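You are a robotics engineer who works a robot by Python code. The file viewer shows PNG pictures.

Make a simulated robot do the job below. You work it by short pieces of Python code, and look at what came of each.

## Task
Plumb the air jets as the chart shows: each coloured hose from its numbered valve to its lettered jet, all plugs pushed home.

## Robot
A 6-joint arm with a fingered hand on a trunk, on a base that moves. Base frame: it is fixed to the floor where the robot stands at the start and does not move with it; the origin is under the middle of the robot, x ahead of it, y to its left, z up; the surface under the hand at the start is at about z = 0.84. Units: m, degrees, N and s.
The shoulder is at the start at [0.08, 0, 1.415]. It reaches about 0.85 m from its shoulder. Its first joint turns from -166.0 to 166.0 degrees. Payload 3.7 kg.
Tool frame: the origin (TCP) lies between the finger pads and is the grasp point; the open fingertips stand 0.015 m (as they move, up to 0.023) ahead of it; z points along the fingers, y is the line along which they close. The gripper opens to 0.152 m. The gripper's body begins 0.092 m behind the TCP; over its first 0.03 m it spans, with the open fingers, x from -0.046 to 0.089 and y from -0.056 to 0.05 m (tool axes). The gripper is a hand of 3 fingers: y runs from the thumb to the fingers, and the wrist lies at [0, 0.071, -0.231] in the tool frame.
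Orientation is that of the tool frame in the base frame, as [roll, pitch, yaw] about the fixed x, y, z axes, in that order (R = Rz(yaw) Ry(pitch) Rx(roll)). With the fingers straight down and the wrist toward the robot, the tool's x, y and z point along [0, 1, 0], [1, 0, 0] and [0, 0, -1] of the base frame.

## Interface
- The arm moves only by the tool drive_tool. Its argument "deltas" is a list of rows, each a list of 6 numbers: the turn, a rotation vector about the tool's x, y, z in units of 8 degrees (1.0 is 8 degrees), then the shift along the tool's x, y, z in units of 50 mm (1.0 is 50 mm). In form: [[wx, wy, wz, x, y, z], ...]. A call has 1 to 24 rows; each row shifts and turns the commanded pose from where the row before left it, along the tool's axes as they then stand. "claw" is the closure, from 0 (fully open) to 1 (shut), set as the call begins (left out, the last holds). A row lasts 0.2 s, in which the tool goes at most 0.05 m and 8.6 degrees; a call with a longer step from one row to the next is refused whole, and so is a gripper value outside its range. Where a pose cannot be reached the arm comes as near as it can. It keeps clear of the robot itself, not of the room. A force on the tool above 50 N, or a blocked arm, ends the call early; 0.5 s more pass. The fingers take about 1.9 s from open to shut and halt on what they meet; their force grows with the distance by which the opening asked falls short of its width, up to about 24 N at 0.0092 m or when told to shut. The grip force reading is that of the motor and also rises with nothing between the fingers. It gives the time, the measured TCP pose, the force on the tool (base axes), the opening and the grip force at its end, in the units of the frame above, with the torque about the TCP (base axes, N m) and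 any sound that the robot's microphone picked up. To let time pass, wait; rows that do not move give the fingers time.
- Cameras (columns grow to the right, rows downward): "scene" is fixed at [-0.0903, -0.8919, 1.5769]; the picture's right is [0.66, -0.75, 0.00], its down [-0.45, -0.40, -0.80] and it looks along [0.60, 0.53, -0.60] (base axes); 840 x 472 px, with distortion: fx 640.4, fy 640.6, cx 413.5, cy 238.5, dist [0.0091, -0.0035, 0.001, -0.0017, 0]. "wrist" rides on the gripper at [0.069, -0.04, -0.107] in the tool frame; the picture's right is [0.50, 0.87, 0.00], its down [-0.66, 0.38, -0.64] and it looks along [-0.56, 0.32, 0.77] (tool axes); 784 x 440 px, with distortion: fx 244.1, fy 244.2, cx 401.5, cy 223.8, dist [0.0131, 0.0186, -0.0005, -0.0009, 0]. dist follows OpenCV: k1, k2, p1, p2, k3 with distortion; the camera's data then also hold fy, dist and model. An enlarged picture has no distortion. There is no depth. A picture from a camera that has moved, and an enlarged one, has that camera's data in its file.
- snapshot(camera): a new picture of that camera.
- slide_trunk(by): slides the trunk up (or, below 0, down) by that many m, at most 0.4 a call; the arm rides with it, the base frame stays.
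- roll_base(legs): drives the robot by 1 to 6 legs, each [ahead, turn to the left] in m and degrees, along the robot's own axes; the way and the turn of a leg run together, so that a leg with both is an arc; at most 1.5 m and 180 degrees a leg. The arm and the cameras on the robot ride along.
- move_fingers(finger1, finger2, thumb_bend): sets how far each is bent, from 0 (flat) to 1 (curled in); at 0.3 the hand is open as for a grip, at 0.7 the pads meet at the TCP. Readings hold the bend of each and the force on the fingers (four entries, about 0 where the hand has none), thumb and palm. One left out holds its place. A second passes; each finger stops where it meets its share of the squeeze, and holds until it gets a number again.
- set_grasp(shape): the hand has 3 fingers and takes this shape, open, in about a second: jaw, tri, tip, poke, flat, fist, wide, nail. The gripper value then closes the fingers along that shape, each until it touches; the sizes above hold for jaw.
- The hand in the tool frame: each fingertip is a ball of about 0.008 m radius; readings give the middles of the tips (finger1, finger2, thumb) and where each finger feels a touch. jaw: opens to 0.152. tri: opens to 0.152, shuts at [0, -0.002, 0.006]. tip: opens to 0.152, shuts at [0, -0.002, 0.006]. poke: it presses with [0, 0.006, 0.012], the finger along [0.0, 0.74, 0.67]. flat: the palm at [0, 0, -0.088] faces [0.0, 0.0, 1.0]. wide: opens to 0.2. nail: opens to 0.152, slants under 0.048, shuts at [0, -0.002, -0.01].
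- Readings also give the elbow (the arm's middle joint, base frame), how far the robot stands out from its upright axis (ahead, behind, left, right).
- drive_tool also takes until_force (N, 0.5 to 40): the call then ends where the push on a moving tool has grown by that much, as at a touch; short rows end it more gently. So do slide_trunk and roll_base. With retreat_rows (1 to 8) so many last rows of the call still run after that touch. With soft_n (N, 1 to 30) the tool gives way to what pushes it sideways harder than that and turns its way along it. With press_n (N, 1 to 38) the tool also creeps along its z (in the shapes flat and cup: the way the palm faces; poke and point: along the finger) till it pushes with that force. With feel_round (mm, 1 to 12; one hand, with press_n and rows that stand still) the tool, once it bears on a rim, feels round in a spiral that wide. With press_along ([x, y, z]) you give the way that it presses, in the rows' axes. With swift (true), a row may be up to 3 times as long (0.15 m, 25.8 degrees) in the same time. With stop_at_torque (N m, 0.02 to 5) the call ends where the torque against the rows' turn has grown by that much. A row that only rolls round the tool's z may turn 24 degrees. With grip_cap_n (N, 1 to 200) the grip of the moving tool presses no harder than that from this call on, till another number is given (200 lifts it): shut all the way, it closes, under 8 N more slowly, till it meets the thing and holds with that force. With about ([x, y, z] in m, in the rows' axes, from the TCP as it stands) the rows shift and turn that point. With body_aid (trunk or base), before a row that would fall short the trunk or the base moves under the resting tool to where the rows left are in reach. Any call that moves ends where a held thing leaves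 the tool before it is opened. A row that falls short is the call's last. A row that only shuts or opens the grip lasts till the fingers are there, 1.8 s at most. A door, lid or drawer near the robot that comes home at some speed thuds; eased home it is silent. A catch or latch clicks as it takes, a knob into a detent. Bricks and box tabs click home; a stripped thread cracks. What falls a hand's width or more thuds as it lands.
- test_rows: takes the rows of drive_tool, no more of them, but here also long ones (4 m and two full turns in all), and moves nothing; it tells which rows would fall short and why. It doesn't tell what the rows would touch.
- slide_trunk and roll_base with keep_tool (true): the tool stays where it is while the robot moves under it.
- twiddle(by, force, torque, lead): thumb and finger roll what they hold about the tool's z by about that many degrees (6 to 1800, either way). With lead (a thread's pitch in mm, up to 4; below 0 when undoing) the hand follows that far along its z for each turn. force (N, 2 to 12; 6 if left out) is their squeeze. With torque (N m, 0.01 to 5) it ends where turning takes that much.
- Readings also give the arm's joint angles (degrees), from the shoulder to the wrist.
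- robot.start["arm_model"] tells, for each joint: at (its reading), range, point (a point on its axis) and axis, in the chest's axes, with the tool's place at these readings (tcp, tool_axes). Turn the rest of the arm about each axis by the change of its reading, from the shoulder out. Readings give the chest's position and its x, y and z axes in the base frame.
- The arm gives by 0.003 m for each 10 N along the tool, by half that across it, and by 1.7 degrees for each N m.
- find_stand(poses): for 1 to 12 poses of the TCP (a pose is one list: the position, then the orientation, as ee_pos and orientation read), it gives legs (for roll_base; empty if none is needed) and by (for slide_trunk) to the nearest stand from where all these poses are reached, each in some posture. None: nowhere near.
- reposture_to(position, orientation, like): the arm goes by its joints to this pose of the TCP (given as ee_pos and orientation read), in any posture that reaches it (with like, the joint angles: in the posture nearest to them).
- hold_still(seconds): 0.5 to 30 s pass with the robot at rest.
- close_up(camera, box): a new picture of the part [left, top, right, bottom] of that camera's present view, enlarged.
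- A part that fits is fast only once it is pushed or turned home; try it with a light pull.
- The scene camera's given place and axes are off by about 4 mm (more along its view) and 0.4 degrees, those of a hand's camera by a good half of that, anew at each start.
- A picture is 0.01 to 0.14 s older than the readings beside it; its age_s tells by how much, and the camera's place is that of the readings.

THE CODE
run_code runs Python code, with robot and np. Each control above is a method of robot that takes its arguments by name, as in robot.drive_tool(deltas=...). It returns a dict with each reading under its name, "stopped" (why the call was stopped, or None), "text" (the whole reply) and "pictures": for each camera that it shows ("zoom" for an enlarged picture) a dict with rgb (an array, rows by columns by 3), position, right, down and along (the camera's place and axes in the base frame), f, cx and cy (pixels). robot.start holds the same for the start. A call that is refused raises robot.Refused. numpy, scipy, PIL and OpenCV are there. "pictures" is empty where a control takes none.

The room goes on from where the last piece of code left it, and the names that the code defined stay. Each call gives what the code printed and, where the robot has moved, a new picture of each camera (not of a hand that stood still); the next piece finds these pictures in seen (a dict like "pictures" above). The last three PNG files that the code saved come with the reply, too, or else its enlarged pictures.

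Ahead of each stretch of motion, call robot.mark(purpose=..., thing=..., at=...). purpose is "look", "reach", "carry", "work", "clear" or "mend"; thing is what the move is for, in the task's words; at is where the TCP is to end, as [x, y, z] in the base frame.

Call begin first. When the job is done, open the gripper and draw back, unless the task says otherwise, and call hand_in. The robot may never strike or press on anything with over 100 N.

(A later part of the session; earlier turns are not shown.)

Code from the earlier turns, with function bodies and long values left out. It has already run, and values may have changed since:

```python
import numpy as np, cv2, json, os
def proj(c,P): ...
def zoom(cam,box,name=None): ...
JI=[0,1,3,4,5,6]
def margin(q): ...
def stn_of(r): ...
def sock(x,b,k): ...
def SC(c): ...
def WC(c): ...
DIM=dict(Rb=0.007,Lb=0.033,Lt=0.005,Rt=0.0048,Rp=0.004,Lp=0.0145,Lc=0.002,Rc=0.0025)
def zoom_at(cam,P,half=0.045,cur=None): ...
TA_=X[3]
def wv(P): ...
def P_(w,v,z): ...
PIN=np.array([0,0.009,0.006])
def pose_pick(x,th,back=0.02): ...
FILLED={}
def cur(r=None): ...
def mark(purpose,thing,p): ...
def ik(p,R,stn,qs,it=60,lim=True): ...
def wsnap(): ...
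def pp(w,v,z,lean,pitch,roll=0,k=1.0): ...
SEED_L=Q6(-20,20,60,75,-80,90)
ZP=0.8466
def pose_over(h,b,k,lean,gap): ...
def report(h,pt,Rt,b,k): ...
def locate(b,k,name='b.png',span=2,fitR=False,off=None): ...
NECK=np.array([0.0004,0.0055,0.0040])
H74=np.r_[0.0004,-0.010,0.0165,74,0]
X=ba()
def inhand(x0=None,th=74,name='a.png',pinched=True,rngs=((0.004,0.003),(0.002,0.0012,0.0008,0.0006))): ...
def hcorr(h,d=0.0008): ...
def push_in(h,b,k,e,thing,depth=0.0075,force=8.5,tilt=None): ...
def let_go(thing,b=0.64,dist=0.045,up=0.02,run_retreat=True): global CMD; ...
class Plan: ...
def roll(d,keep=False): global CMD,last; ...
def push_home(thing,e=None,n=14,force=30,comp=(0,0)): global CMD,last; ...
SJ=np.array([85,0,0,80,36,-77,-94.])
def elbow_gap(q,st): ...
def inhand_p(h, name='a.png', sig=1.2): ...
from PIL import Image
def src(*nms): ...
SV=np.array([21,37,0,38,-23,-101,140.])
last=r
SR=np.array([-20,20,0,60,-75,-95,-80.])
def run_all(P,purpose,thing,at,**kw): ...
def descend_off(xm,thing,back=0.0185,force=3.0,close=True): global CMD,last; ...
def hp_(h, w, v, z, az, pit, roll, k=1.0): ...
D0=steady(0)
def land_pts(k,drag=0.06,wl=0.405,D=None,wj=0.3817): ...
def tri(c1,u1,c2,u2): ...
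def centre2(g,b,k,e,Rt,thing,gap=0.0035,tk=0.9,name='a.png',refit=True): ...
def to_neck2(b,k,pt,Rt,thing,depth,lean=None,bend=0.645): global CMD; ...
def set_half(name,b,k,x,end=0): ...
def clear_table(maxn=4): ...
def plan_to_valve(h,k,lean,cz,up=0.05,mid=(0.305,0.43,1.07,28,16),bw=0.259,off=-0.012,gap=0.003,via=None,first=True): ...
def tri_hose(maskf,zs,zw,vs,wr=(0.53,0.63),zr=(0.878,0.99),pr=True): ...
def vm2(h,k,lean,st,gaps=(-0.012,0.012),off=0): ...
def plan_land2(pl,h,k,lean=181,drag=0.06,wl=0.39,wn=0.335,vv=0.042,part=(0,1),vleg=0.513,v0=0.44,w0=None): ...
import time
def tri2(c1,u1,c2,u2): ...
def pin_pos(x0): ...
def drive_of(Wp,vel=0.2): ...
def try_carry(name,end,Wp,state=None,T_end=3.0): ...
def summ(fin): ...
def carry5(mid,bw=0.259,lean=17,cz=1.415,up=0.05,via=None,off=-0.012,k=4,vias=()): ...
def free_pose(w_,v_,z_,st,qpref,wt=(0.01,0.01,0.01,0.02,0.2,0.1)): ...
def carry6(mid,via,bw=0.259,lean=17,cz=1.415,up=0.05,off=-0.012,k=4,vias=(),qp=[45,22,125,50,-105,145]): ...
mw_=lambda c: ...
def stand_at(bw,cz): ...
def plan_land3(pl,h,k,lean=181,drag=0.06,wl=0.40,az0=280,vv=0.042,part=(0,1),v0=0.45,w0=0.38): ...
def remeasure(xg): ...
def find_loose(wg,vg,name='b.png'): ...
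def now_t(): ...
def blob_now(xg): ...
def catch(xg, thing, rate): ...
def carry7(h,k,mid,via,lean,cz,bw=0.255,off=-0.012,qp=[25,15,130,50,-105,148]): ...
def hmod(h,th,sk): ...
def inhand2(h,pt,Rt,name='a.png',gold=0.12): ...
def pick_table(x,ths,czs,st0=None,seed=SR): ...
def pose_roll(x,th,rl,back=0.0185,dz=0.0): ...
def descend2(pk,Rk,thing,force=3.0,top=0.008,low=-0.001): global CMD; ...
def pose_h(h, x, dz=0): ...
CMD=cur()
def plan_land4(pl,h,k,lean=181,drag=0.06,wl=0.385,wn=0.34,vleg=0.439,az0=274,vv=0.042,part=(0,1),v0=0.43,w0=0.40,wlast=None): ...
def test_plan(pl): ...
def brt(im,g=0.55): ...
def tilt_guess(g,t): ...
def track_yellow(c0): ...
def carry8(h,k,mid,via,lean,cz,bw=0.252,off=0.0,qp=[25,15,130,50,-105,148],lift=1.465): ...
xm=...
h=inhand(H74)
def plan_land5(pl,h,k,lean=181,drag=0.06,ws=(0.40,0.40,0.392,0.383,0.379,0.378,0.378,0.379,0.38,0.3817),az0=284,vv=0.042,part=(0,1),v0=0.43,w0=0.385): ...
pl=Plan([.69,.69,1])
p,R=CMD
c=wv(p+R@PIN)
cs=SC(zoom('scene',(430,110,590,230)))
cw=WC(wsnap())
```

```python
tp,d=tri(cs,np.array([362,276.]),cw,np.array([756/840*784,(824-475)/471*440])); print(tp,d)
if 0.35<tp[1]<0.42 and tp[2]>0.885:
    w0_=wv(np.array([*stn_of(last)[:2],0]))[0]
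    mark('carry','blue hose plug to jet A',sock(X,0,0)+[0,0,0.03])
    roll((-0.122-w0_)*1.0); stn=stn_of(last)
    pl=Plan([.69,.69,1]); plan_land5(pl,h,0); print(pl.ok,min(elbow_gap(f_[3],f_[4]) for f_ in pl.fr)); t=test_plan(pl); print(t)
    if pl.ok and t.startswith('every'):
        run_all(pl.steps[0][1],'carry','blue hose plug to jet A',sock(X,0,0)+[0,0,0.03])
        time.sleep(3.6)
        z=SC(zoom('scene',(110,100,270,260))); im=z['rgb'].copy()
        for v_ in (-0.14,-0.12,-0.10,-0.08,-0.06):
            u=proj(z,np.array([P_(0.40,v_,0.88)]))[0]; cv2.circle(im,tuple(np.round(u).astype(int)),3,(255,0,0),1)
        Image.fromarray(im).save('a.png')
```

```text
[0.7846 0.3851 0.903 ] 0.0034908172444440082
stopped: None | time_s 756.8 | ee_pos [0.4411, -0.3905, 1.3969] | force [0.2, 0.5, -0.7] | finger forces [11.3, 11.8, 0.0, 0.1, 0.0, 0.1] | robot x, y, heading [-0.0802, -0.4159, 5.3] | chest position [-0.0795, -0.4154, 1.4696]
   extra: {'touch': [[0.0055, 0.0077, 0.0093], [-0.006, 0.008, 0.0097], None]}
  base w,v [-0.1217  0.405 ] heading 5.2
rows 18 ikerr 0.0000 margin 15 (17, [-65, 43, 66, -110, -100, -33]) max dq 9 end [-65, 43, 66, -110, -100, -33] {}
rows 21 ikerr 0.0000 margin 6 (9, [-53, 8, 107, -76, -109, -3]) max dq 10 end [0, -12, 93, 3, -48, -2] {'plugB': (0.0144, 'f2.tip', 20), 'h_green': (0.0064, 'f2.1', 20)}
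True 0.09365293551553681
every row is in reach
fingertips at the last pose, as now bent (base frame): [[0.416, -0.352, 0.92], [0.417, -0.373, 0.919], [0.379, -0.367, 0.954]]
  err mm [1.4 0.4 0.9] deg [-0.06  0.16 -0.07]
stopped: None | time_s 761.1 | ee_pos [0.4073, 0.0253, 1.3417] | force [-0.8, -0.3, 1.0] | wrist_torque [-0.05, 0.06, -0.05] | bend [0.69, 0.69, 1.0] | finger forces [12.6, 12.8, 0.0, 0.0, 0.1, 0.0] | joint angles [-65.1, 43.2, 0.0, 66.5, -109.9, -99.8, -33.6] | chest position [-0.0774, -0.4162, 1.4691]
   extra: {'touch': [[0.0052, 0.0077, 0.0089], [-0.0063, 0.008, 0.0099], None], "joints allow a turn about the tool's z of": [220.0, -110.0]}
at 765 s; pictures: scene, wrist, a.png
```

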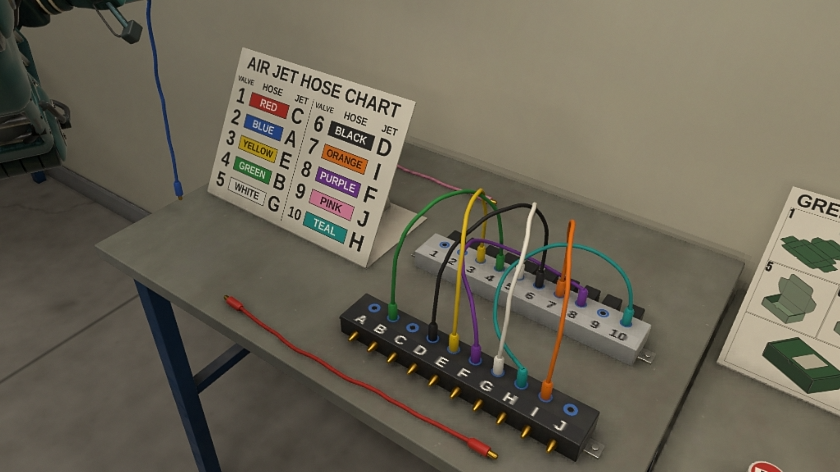

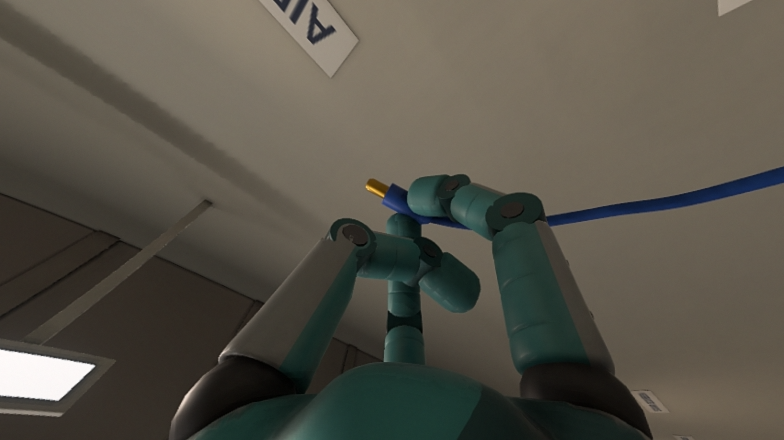

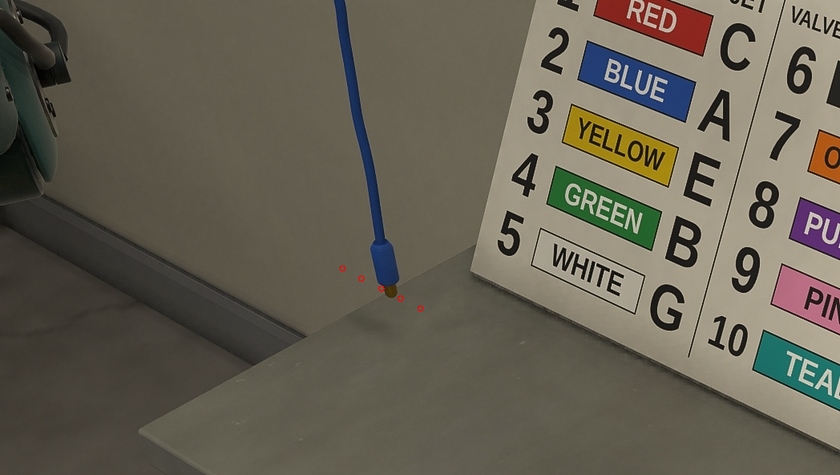

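```python
run_all(pl.steps[1][1],'carry','blue hose plug to jet A',sock(X,0,0)+[0,0,0.03])
h=inhand(h,name='c.png'); pt,Rt=locate(0,0); g=hcorr(h); e=report(g,pt,Rt,0,0)
g2=inhand2(g,pt,Rt,gold=0.3); report(g2,pt,Rt,0,0)
```

```text
err mm [ 0.5  0.3 -0.2] deg [-0.03 -0.25  0.15]
stopped: None | time_s 773.2 | ee_pos [0.4104, -0.3625, 0.9148] | force [-0.4, -0.6, -0.8] | wrist_torque [-0.01, 0.05, 0.0] | bend [0.69, 0.69, 1.0] | finger forces [14.1, 13.3, 0.0, 0.0, 0.1, 0.1] | joint angles [0.1, -12.7, 0.0, 92.9, 3.0, -47.5, -2.3] | chest position [-0.0774, -0.4165, 1.4691]
   extra: {'touch': [[0.0058, 0.0076, 0.0101], [-0.0057, 0.0082, 0.0089], None], "joints allow a turn about the tool's z of": [160.0, -160.0]}
in hand: shoulder [-0.0023 -0.0097  0.0146] theta 74.2 skew -8.0 pinch back 0.0205 x 0.0006 out 0.0032 [90] med 0.121 tipmid -0.0003
locate: n [40, 0] med px 0.08 tool - reading mm (w,v,z) [0.  0.6 0.9] deg [-0.06  0.18 -0.12] dR -0.00001
pin tip - socket (w,v,z) mm [-0.6  3.7 11.5] tilt (w,v) deg [-1.4  6.4]
two views: shoulder [-0.0027 -0.0097  0.0153] theta 72.4 skew -8.5 x 0.0004 [92, 18] med 0.117
pin tip - socket (w,v,z) mm [ 1.1  4.7 11.3] tilt (w,v) deg [0.3 6.8]
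at 774 s; pictures: scene, wrist, c.png, b.png, a.png
```

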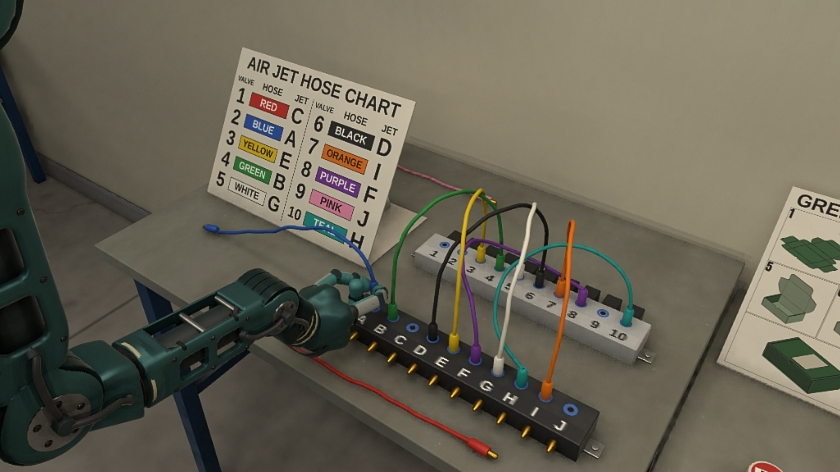

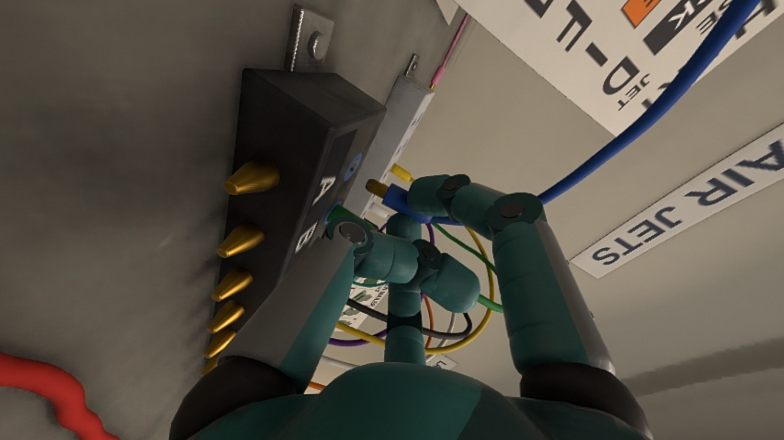

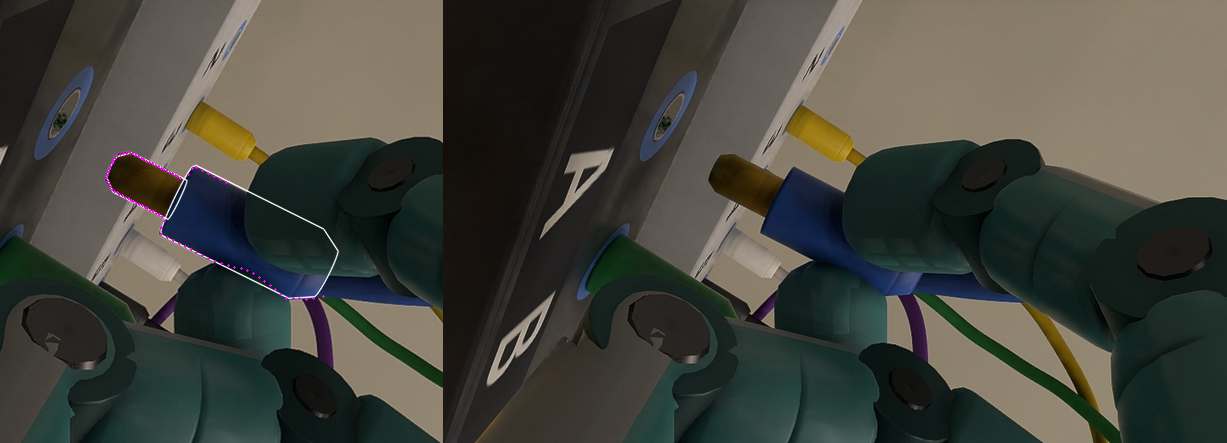

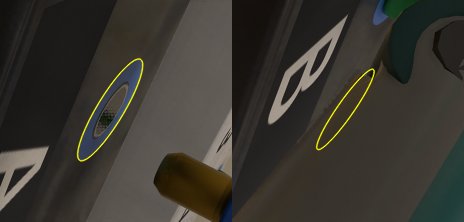

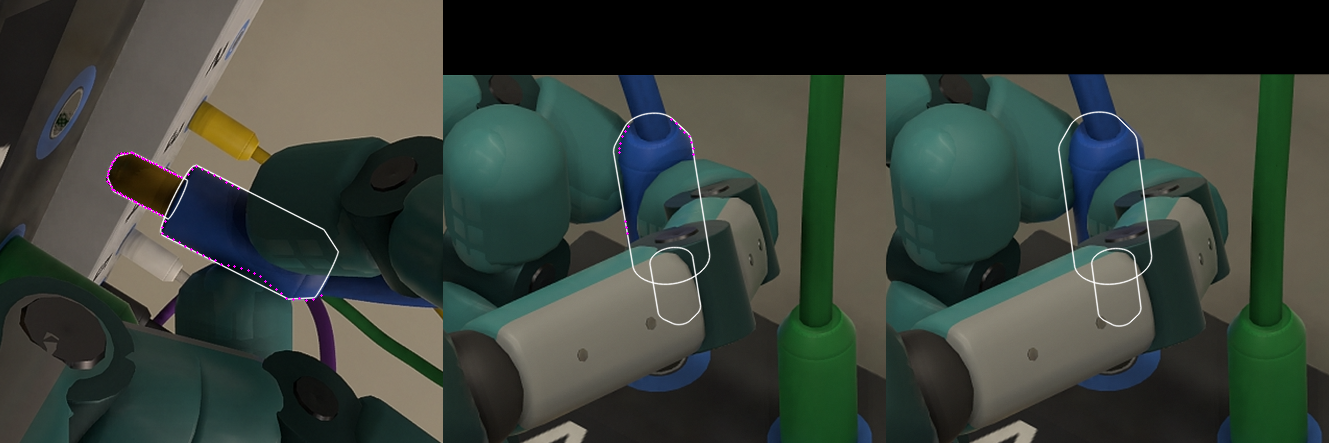

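```python
e=report(g2,pt,Rt,0,0)
e,pt,Rt,g=centre2(g2,0,0,e,Rt,'blue hose plug into jet A',tk=0.8,refit=False,gap=0.003)
g1=hcorr(inhand_p(hcorr(g,-0.0008),name='c.png')); e1=report(g1,pt,Rt,0,0)
g=inhand2(g,pt,Rt,gold=0.3); e=report(g,pt,Rt,0,0)
```

```text
pin tip - socket (w,v,z) mm [ 1.1  4.7 11.3] tilt (w,v) deg [0.3 6.8]
  err mm [ 0.7 -0.4 -1.1] deg [-0.12  0.01 -0.03]
stopped: None | time_s 775.4 | ee_pos [0.4095, -0.3612, 0.9059] | force [0.6, -0.4, 0.2] | wrist_torque [-0.02, -0.01, 0.0] | bend [0.69, 0.69, 1.0] | finger forces [13.9, 13.9, 0.0, 0.0, 0.1, 0.0] | joint angles [2.9, -12.2, 0.0, 90.8, 11.2, -46.9, -7.3] | chest position [-0.0775, -0.4165, 1.4691]
   extra: {'touch': [[0.0061, 0.0082, 0.0101], [-0.0062, 0.0081, 0.0093], None], "joints allow a turn about the tool's z of": [160.0, -170.0]}
locate: n [40, 0] med px 0.08 tool - reading mm (w,v,z) [-0.1 -0.4  2. ] deg [ 0.06 -0.05 -0.02] dR -0.00000
pin tip - socket (w,v,z) mm [ 0.1 -0.3  3.2] tilt (w,v) deg [0.  1.4]
in hand: shoulder [-0.0024 -0.0097  0.0148] theta 72.7 skew -8.9 back 0.0206 out 0.0028 [90] med 0.117
pin tip - socket (w,v,z) mm [-1.2 -0.9  3.4] tilt (w,v) deg [-0.2  1.7]
two views: shoulder [-0.0027 -0.0097  0.0152] theta 72.9 skew -8.4 x 0.0003 [91, 24] med 0.128
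pin tip - socket (w,v,z) mm [-0.1 -0.3  3.3] tilt (w,v) deg [-0.4  1.2]
at 776 s; pictures: scene, wrist, b.png, c.png, a.png
```

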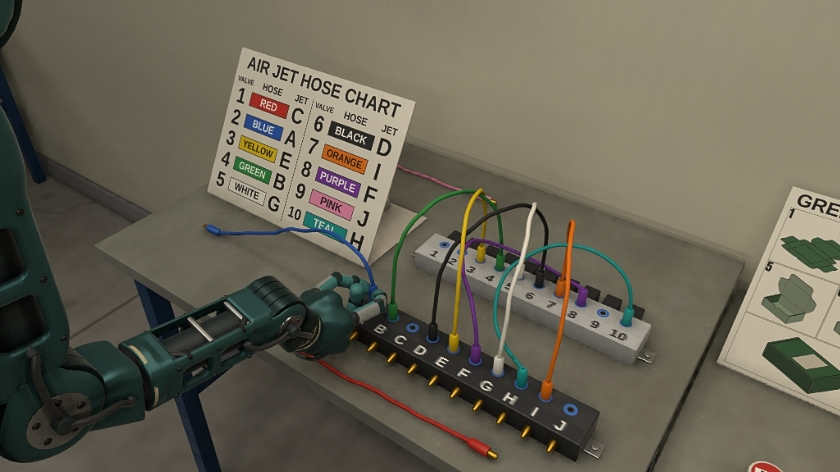

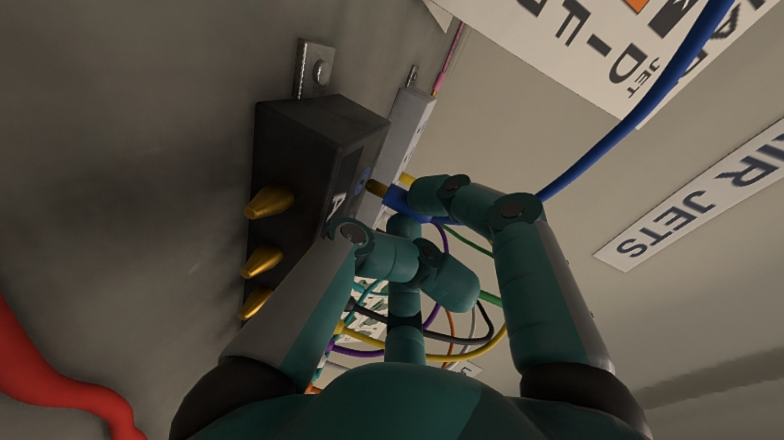

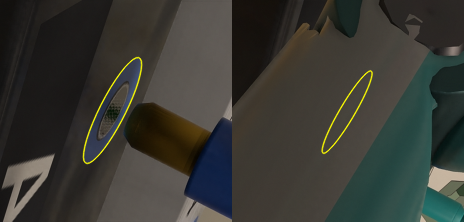

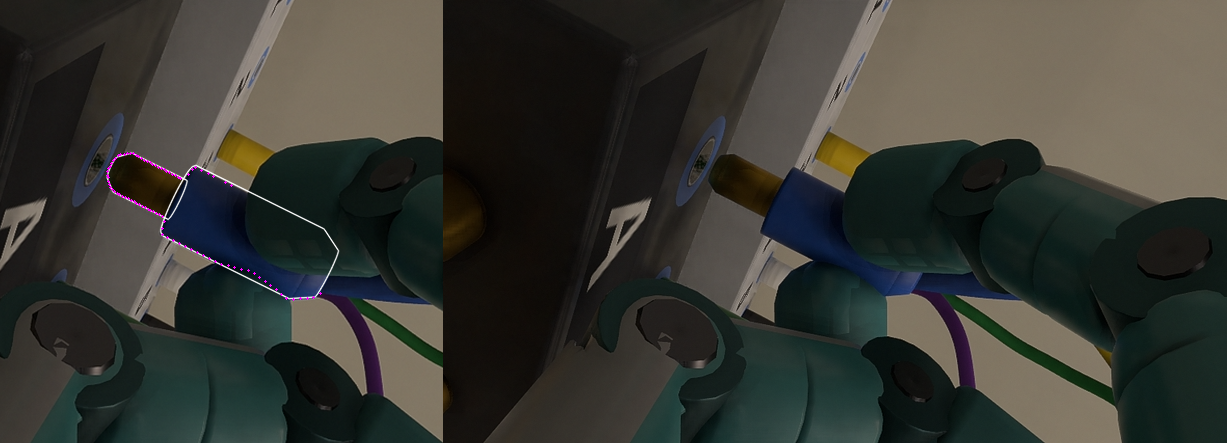

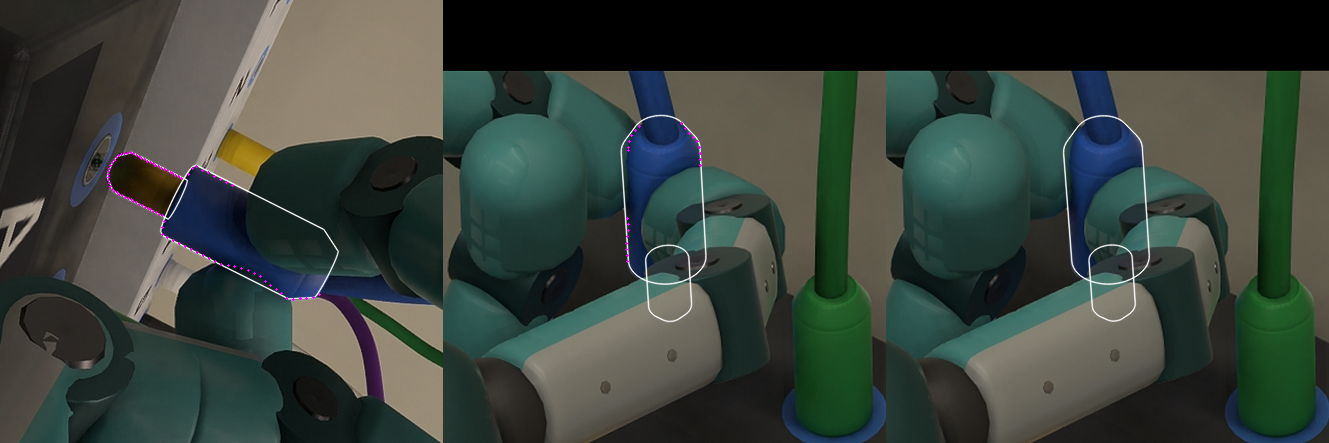

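```python
OFF=(pt-cur()[0],Rt@cur()[1].T); e=0.7*e+0.3*e1
r=push_in(g,0,0,e,'blue hose plug into jet A',depth=0.0105,force=7.5)
pt,Rt=cur()[0]+OFF[0],OFF[1]@cur()[1]; g2=hcorr(inhand_p(hcorr(g,-0.0008))); e=report(g2,pt,Rt,0,0)
```

```text
err mm [1.6 0.1 2.3] deg [-0.   -0.18 -0.25]
stopped: None | time_s 778.8 | ee_pos [0.4108, -0.3611, 0.8955] | force [-1.5, -2.4, 5.6] | wrist_torque [-0.05, -0.05, -0.06] | bend [0.69, 0.69, 1.0] | finger forces [10.9, 12.5, 0.1, 0.0, 0.0, 0.0] | joint angles [2.8, -11.2, 0.0, 87.2, 11.7, -44.1, -7.8] | chest position [-0.0788, -0.4159, 1.4696]
   extra: {'touch': [[0.0046, 0.0078, 0.0087], [-0.0056, 0.0062, 0.0077], None], "joints allow a turn about the tool's z of": [160.0, -160.0]}
  went down mm 10.4 => depth about 7.1
in hand: shoulder [-0.0027 -0.0087  0.0141] theta 73.9 skew -10.3 back 0.0195 out 0.0029 [57] med 0.113
pin tip - socket (w,v,z) mm [-0.4 -0.1 -5.8] tilt (w,v) deg [-1.3  3.1]
at 779 s; pictures: scene, wrist, a.png
```

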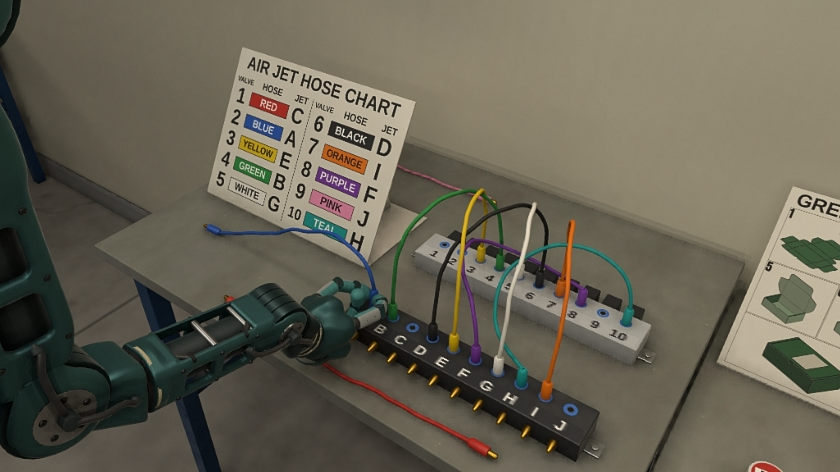

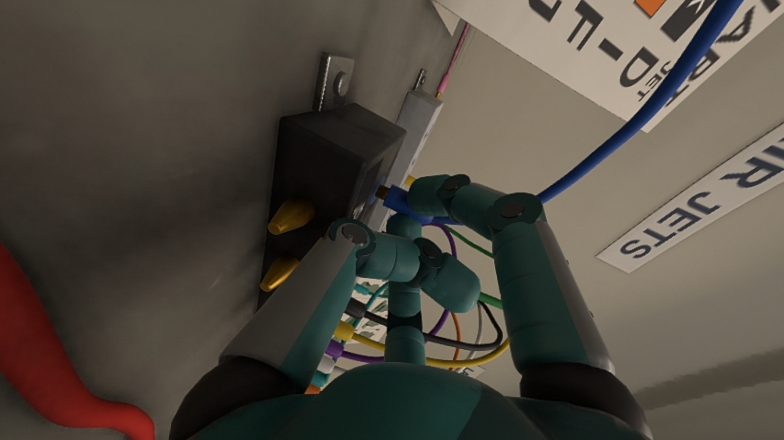

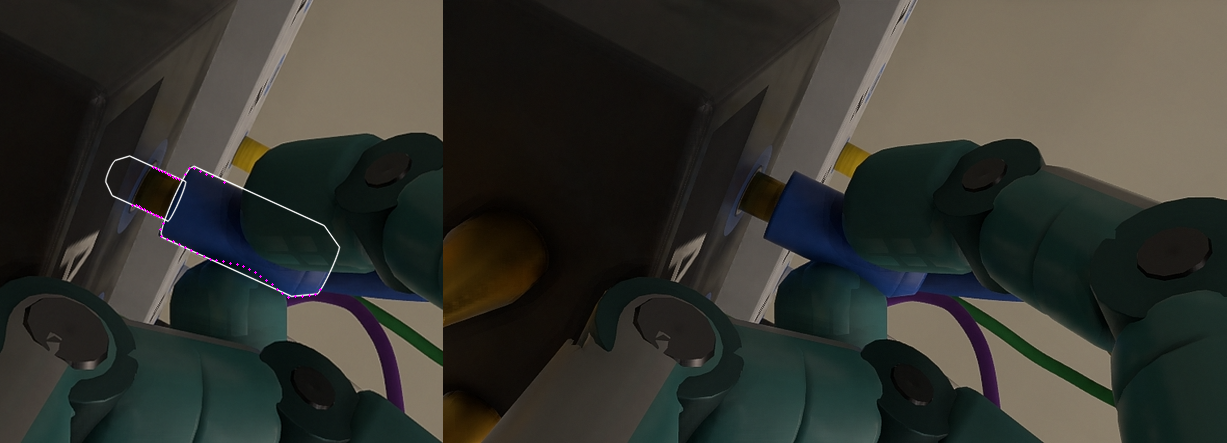

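```python
e=to_neck2(0,0,pt,Rt,'blue hose plug in jet A',0.0066,lean=181)
print(e)
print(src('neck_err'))
```

```text
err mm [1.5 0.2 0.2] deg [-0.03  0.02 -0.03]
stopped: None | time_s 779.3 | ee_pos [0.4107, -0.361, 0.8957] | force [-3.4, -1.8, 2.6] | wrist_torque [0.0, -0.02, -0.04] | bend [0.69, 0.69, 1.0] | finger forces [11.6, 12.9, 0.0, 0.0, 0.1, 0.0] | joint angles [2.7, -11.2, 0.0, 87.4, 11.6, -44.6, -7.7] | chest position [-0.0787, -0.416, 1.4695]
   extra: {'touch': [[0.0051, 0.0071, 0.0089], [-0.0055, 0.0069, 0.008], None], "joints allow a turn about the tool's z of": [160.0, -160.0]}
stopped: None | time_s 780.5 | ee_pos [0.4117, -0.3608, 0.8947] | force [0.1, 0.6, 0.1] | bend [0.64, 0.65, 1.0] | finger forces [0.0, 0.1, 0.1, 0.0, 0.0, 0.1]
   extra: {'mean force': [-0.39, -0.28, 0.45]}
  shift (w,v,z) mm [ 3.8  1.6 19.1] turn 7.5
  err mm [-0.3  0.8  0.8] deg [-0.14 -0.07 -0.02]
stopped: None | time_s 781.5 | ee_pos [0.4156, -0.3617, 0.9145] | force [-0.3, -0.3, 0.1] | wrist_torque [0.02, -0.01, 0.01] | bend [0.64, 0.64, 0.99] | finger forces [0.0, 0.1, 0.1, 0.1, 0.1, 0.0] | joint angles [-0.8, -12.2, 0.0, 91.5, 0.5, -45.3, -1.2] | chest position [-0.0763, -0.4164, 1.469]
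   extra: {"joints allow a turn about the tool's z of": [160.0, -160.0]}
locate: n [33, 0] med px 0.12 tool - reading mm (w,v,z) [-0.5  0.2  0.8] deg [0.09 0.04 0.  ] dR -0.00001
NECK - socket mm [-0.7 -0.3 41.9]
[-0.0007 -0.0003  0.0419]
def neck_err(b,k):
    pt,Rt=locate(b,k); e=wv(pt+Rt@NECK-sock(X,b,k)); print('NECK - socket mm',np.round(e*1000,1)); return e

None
at 782 s; pictures: scene, wrist, b.png
```

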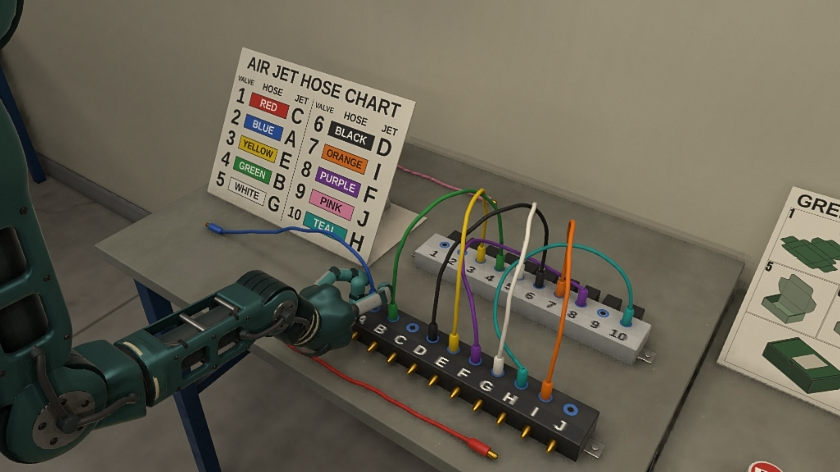

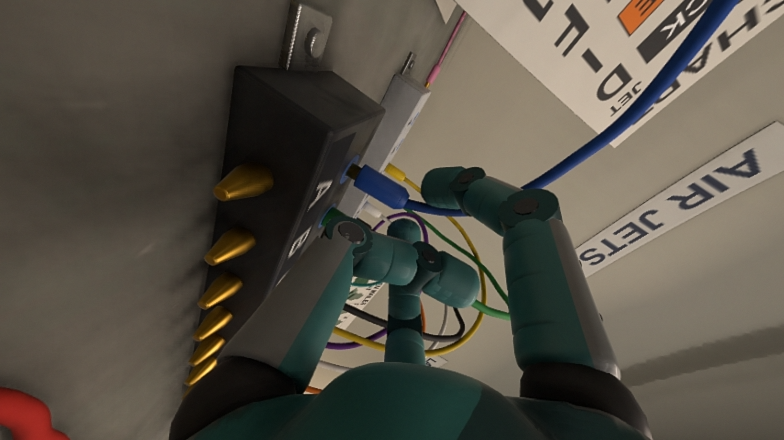

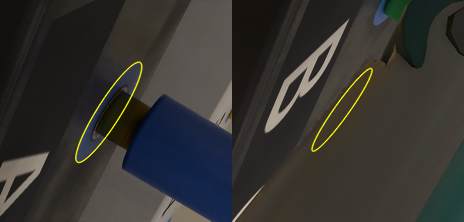

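```python
r=push_home('blue hose plug in jet A',e,n=15,force=30,comp=(-0.22,0))
print(wv(np.array(r['ee_pos'])))
```

```text
stopped: None | time_s 782.6 | ee_pos [0.4161, -0.3621, 0.9147] | force [0.9, -0.7, 1.8] | bend [0.7, 0.71, 1.0] | finger forces [0.2, 0.7, 0.0, 0.0, 0.1, 0.0]
   extra: {'mean force': [0.74, -0.3, 0.68], 'touch': [None, [-0.0026, -0.0005, 0.0043], None]}
  err mm [0.  0.6 4.7] deg [ 0.03 -0.65 -0.02]
stopped: None | time_s 786.1 | ee_pos [0.4109, -0.3628, 0.8894] | force [-0.3, -1.2, 9.5] | wrist_torque [0.02, -0.01, 0.0] | bend [0.69, 0.69, 1.0] | finger forces [10.7, 11.4, 0.1, 0.0, 0.0, 0.1] | joint angles [-0.6, -11.5, 0.0, 84.6, 0.9, -38.4, -1.6] | chest position [-0.0784, -0.416, 1.4697]
   extra: {'touch': [[0.0046, 0.0087, 0.0092], [-0.0061, 0.0086, 0.0106], None], "joints allow a turn about the tool's z of": [150.0, -150.0], 'heard': 'snap'}
SOUND: ['heard: snap']
[0.3715 0.4031 0.8894]
at 786 s; pictures: scene, wrist
```

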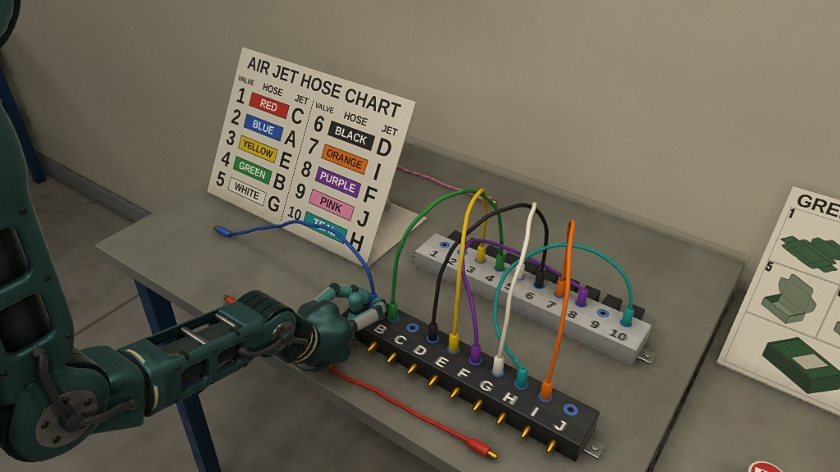

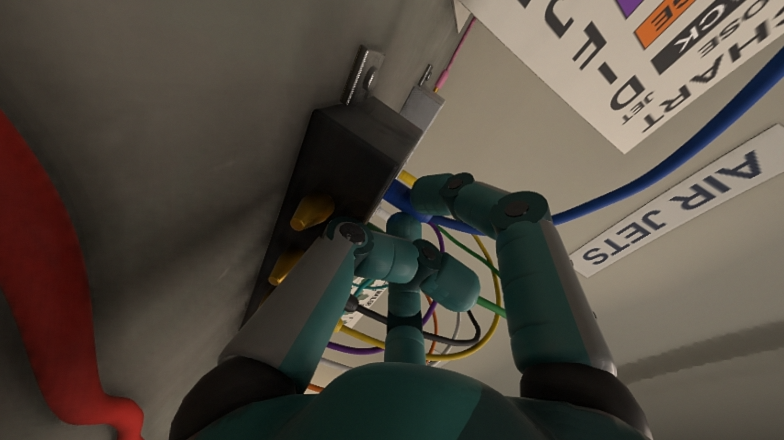

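```python
let_go('blue hose plug in jet A',run_retreat=False)
FILLED[(0,0)]='blue'
c=SC() if callable(SC) else None
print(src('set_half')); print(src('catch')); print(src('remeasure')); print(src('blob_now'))
```

```text
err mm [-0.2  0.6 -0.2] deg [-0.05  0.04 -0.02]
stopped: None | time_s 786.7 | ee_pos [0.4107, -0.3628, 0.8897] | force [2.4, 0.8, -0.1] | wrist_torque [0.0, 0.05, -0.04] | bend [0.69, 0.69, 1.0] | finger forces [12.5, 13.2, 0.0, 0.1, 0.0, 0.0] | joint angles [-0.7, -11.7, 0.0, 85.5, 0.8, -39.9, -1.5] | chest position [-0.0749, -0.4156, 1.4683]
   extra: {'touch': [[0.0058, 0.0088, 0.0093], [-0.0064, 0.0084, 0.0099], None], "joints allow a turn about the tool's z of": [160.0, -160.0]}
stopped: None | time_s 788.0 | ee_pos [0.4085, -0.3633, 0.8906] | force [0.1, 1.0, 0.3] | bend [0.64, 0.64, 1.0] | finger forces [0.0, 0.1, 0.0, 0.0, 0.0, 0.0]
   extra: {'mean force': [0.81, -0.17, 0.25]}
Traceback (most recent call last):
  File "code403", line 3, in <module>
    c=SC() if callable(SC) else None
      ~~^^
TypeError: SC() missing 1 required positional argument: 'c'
at 788 s; pictures: scene, wrist
```

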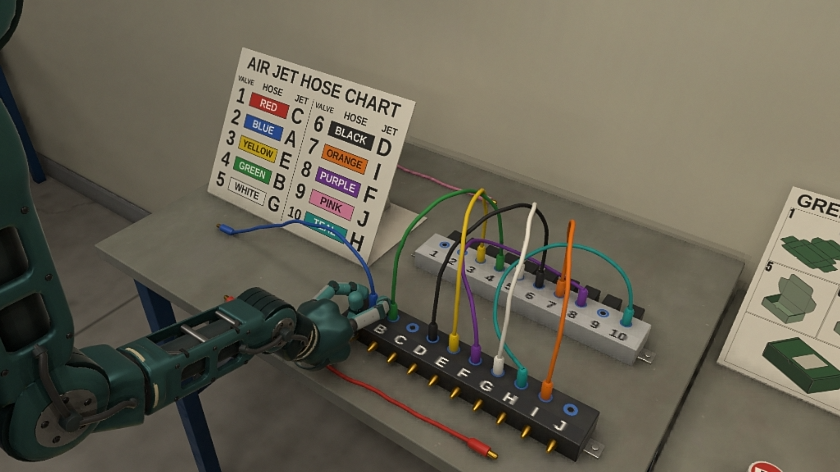

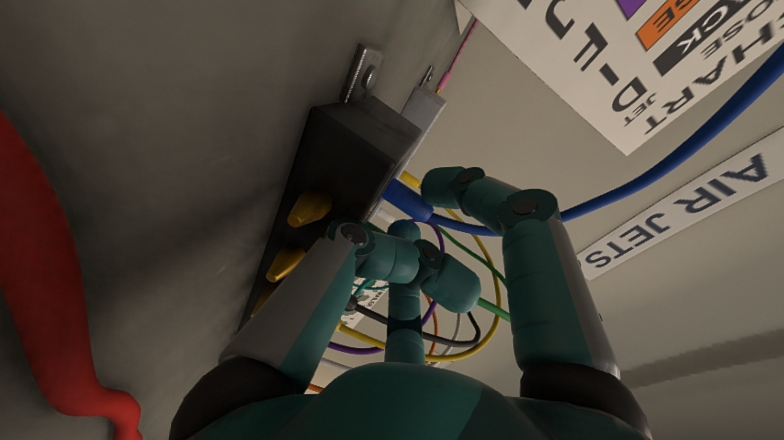

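```python
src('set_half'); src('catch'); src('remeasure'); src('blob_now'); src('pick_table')
try:
    xL=find_loose(0.40,0.02)
    print(wv(xL[:3]),np.degrees(xL[3]-TA_)%360,xL)
except Exception as ex:
    print('err',ex)
    c=zoom_at('scene',P_(0.40,0.02,ZP),0.06)
```

```text
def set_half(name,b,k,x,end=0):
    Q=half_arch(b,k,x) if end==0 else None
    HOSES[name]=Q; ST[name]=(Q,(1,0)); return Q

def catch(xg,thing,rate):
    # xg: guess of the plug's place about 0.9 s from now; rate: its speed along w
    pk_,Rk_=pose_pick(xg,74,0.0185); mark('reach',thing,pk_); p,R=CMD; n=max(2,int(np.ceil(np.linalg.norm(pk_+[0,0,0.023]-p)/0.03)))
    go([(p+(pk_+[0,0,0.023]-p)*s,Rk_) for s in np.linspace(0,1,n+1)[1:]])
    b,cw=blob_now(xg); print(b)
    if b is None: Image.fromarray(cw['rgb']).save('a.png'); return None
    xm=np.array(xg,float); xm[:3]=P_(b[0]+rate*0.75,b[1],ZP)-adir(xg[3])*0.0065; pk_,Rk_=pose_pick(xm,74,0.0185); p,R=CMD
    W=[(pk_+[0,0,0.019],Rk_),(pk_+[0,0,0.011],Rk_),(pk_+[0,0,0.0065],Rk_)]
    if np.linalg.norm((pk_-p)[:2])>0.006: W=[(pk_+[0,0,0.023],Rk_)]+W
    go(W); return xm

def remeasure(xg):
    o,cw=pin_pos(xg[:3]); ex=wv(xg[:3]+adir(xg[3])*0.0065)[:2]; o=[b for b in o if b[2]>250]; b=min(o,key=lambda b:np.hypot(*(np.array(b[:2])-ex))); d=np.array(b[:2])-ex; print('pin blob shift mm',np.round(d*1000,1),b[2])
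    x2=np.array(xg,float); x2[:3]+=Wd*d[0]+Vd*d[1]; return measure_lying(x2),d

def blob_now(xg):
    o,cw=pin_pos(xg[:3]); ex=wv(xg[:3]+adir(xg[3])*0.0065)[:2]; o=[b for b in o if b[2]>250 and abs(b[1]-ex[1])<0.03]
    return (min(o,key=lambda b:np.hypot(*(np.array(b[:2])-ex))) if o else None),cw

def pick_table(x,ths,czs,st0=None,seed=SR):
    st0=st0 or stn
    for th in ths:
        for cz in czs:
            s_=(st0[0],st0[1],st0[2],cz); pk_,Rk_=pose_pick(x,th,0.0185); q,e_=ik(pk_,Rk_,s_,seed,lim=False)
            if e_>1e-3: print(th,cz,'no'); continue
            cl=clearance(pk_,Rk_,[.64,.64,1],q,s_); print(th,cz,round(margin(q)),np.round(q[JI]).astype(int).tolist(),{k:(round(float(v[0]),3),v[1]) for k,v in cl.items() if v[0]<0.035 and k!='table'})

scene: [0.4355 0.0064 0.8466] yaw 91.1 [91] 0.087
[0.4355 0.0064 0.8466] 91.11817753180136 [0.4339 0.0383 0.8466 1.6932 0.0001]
at 792 s; pictures: b.png
```

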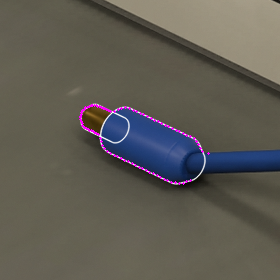

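```python
t0=robot.snapshot(camera='scene')
xL2=find_loose(0.44,0.006); print(wv(xL2[:3]),np.degrees(xL2[3]-TA_)%360)
stn=stn_of(last); print(stn)
set_half('blue',0,0,xL2)
pick_table(xL2,[74],[1.33,1.36,1.39,1.42,1.45,1.469],st0=stn,seed=SEED_L)
```

```text
scene: [0.4635 0.0054 0.8466] yaw 91.6 [90] 0.063
[0.4635 0.0054 0.8466] 91.61636237769544
(-0.0774, -0.415, np.float64(5.203765874690935), 1.4704)
74 1.33 no
74 1.36 no
74 1.39 no
74 1.42 no
74 1.45 no
74 1.469 no
at 796 s; pictures: b.png
```

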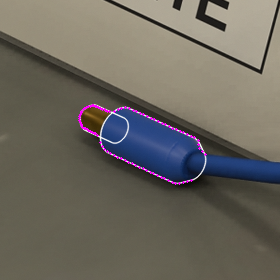

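```python
import time
for i in range(2):
    time.sleep(3.0)
    xL2=find_loose(0.475,0.005); print(wv(xL2[:3]),np.degrees(xL2[3]-TA_)%360)
c=zoom_at('scene',P_(0.44,0.2,0.9),0.28); Image.fromarray(c['rgb']).save('a.png')
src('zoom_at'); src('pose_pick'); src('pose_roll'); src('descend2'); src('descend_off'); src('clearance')
```

```text
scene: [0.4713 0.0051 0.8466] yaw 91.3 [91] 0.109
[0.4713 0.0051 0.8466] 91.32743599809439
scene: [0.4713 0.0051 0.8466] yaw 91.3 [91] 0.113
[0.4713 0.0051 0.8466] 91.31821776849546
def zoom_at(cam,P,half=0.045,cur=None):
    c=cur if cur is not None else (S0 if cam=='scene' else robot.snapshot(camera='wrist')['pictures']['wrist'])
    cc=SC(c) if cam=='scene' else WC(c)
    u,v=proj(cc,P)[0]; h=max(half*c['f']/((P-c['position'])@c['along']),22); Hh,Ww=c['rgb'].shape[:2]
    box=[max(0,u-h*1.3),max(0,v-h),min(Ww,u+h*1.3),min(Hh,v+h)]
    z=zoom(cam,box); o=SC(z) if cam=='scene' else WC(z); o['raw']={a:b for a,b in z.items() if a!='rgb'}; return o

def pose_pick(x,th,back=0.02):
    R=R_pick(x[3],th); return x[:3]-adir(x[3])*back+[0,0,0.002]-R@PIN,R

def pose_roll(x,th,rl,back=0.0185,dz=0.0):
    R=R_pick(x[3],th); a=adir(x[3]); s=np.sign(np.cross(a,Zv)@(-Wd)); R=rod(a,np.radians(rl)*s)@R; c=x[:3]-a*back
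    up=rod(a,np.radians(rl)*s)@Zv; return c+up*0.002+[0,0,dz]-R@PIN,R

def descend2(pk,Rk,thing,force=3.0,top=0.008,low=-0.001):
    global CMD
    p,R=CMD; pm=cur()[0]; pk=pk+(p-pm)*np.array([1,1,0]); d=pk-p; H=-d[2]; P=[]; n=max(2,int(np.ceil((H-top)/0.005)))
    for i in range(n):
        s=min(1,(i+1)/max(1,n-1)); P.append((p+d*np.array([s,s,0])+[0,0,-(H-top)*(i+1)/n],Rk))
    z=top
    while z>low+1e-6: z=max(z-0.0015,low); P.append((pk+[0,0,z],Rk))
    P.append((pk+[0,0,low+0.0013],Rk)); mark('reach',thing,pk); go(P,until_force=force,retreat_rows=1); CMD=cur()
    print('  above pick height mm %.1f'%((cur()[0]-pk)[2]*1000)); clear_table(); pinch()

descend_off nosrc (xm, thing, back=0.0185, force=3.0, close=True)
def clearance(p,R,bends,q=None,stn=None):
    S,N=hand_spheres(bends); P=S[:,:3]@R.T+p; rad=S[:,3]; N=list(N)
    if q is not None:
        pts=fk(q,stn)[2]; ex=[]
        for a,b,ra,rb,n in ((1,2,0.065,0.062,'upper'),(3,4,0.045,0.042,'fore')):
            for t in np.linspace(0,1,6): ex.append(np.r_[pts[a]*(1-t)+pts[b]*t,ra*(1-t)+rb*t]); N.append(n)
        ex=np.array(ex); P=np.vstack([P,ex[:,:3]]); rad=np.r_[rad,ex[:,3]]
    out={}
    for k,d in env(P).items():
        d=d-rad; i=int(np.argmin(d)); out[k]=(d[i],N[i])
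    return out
at 797 s; pictures: b.png, a.png
```

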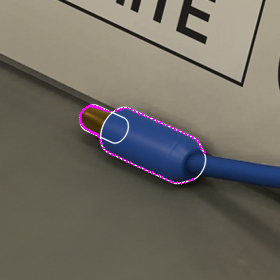

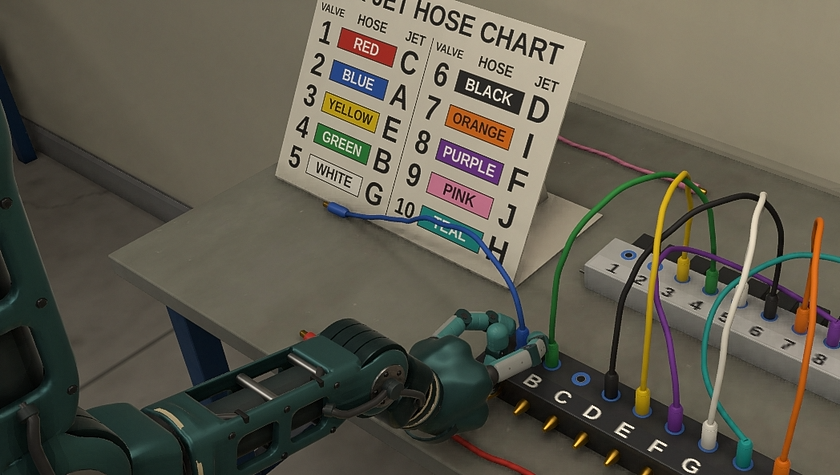

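```python
xB=np.array(xL2); 
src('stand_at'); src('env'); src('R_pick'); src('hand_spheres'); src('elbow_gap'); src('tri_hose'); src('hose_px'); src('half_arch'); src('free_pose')
print(SEED_L,SV,SJ,SR,JI,PIN,NECK,DIM)
xg=xB.copy(); xg[:3]=P_(0.44,0.012,ZP)
for w0 in (-0.05,0.0,0.05,0.1,0.15,0.2,0.25):
    print('--- base',w0); pick_table(xg,[74],[1.36,1.42,1.469],st0=stand_at(w0,1.4) ,seed=SEED_L)
```

```text
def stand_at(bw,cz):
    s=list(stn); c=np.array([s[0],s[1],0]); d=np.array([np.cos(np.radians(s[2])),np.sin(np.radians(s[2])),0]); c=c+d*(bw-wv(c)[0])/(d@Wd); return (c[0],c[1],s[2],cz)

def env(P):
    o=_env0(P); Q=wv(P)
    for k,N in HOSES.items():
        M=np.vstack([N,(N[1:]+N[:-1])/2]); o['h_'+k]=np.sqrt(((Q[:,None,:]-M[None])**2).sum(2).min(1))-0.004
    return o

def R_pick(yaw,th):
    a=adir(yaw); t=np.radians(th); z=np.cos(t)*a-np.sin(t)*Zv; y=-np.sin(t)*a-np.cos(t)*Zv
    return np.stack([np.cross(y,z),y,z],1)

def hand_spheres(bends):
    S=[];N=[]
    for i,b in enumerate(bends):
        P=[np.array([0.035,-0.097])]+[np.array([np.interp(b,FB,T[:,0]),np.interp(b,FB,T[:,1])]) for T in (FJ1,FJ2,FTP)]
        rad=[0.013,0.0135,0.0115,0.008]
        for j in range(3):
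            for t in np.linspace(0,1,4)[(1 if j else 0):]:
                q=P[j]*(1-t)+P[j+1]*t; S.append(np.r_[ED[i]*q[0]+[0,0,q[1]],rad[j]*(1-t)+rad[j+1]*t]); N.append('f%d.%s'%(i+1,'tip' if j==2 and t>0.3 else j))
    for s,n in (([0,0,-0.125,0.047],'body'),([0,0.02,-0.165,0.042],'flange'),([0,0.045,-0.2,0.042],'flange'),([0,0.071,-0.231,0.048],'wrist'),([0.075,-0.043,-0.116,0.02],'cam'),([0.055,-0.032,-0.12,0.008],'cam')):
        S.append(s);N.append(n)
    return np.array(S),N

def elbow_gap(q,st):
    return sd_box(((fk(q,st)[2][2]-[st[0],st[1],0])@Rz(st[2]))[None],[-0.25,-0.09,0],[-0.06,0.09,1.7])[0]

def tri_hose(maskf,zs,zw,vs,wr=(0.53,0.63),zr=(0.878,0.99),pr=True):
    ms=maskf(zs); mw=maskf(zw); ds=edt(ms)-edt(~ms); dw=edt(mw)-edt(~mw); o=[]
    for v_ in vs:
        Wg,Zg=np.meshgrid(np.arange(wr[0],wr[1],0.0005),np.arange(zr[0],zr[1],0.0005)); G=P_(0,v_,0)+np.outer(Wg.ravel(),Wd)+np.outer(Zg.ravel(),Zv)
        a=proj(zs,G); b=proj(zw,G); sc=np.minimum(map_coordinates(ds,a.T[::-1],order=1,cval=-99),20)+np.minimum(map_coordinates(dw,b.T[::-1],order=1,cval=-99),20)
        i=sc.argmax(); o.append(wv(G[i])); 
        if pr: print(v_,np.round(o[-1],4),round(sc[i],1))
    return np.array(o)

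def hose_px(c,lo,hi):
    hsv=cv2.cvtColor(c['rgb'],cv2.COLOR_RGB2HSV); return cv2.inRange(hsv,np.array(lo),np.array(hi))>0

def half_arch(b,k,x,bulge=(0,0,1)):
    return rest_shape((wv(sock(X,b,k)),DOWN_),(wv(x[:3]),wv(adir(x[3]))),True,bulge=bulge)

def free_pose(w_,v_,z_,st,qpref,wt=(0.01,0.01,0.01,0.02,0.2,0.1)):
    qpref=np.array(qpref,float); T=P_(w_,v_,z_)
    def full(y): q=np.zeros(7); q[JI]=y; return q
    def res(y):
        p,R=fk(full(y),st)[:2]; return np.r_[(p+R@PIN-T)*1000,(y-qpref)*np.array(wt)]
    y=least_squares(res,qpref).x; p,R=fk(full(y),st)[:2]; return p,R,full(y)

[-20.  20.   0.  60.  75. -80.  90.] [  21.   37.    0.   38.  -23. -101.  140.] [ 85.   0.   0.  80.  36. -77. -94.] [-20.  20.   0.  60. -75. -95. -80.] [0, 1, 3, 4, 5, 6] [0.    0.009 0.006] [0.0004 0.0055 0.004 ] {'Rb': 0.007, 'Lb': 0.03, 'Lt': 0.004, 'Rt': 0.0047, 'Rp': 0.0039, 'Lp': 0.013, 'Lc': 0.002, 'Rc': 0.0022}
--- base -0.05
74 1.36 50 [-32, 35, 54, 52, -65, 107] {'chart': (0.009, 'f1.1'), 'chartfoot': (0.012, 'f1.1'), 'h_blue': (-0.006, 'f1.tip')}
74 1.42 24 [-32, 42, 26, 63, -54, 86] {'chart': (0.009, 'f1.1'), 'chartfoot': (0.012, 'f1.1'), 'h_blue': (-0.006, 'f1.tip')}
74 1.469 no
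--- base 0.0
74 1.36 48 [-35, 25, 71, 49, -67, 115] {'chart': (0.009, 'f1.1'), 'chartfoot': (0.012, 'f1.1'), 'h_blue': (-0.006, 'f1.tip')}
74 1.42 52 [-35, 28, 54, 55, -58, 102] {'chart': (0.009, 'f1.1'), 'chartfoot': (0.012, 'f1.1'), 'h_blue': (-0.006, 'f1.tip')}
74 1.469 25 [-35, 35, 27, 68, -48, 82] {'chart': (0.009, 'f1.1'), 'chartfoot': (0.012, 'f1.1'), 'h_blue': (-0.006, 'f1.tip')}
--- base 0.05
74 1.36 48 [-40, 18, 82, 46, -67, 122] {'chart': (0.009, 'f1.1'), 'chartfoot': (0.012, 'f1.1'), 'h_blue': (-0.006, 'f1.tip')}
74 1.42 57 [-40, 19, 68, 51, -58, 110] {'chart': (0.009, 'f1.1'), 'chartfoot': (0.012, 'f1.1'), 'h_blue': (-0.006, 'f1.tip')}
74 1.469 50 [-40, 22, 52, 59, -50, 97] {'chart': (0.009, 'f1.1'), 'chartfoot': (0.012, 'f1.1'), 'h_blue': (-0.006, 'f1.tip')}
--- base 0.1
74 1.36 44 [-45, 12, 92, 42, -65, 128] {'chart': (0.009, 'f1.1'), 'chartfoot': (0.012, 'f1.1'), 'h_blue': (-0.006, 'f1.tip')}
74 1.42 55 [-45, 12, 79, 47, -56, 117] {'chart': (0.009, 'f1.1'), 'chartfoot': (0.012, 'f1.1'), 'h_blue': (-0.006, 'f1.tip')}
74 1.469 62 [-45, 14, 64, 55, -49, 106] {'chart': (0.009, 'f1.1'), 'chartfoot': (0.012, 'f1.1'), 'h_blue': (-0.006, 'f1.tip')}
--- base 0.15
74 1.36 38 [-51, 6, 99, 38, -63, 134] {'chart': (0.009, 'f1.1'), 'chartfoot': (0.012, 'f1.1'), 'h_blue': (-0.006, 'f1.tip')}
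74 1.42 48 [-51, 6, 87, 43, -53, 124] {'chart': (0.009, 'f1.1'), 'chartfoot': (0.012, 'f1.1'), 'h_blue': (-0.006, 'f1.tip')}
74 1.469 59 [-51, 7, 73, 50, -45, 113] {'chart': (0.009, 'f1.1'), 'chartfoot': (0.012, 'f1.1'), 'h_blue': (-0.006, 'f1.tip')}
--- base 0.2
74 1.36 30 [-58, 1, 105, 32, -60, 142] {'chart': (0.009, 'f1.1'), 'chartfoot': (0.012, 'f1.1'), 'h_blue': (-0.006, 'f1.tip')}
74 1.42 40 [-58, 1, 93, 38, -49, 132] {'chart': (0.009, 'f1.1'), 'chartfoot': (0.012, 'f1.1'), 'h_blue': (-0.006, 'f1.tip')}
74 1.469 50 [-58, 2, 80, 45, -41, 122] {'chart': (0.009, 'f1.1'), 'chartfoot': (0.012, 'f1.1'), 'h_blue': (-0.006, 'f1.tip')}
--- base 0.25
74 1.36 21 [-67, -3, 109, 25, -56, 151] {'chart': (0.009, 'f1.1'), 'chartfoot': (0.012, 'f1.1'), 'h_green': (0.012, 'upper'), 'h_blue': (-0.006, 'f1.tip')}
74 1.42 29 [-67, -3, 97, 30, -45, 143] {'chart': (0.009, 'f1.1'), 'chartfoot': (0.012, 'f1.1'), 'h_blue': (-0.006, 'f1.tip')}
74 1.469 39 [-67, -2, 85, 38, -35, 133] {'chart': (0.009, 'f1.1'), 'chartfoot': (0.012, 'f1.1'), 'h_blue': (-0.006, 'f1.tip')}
at 797 s; pictures: none, as the robot has not moved
```

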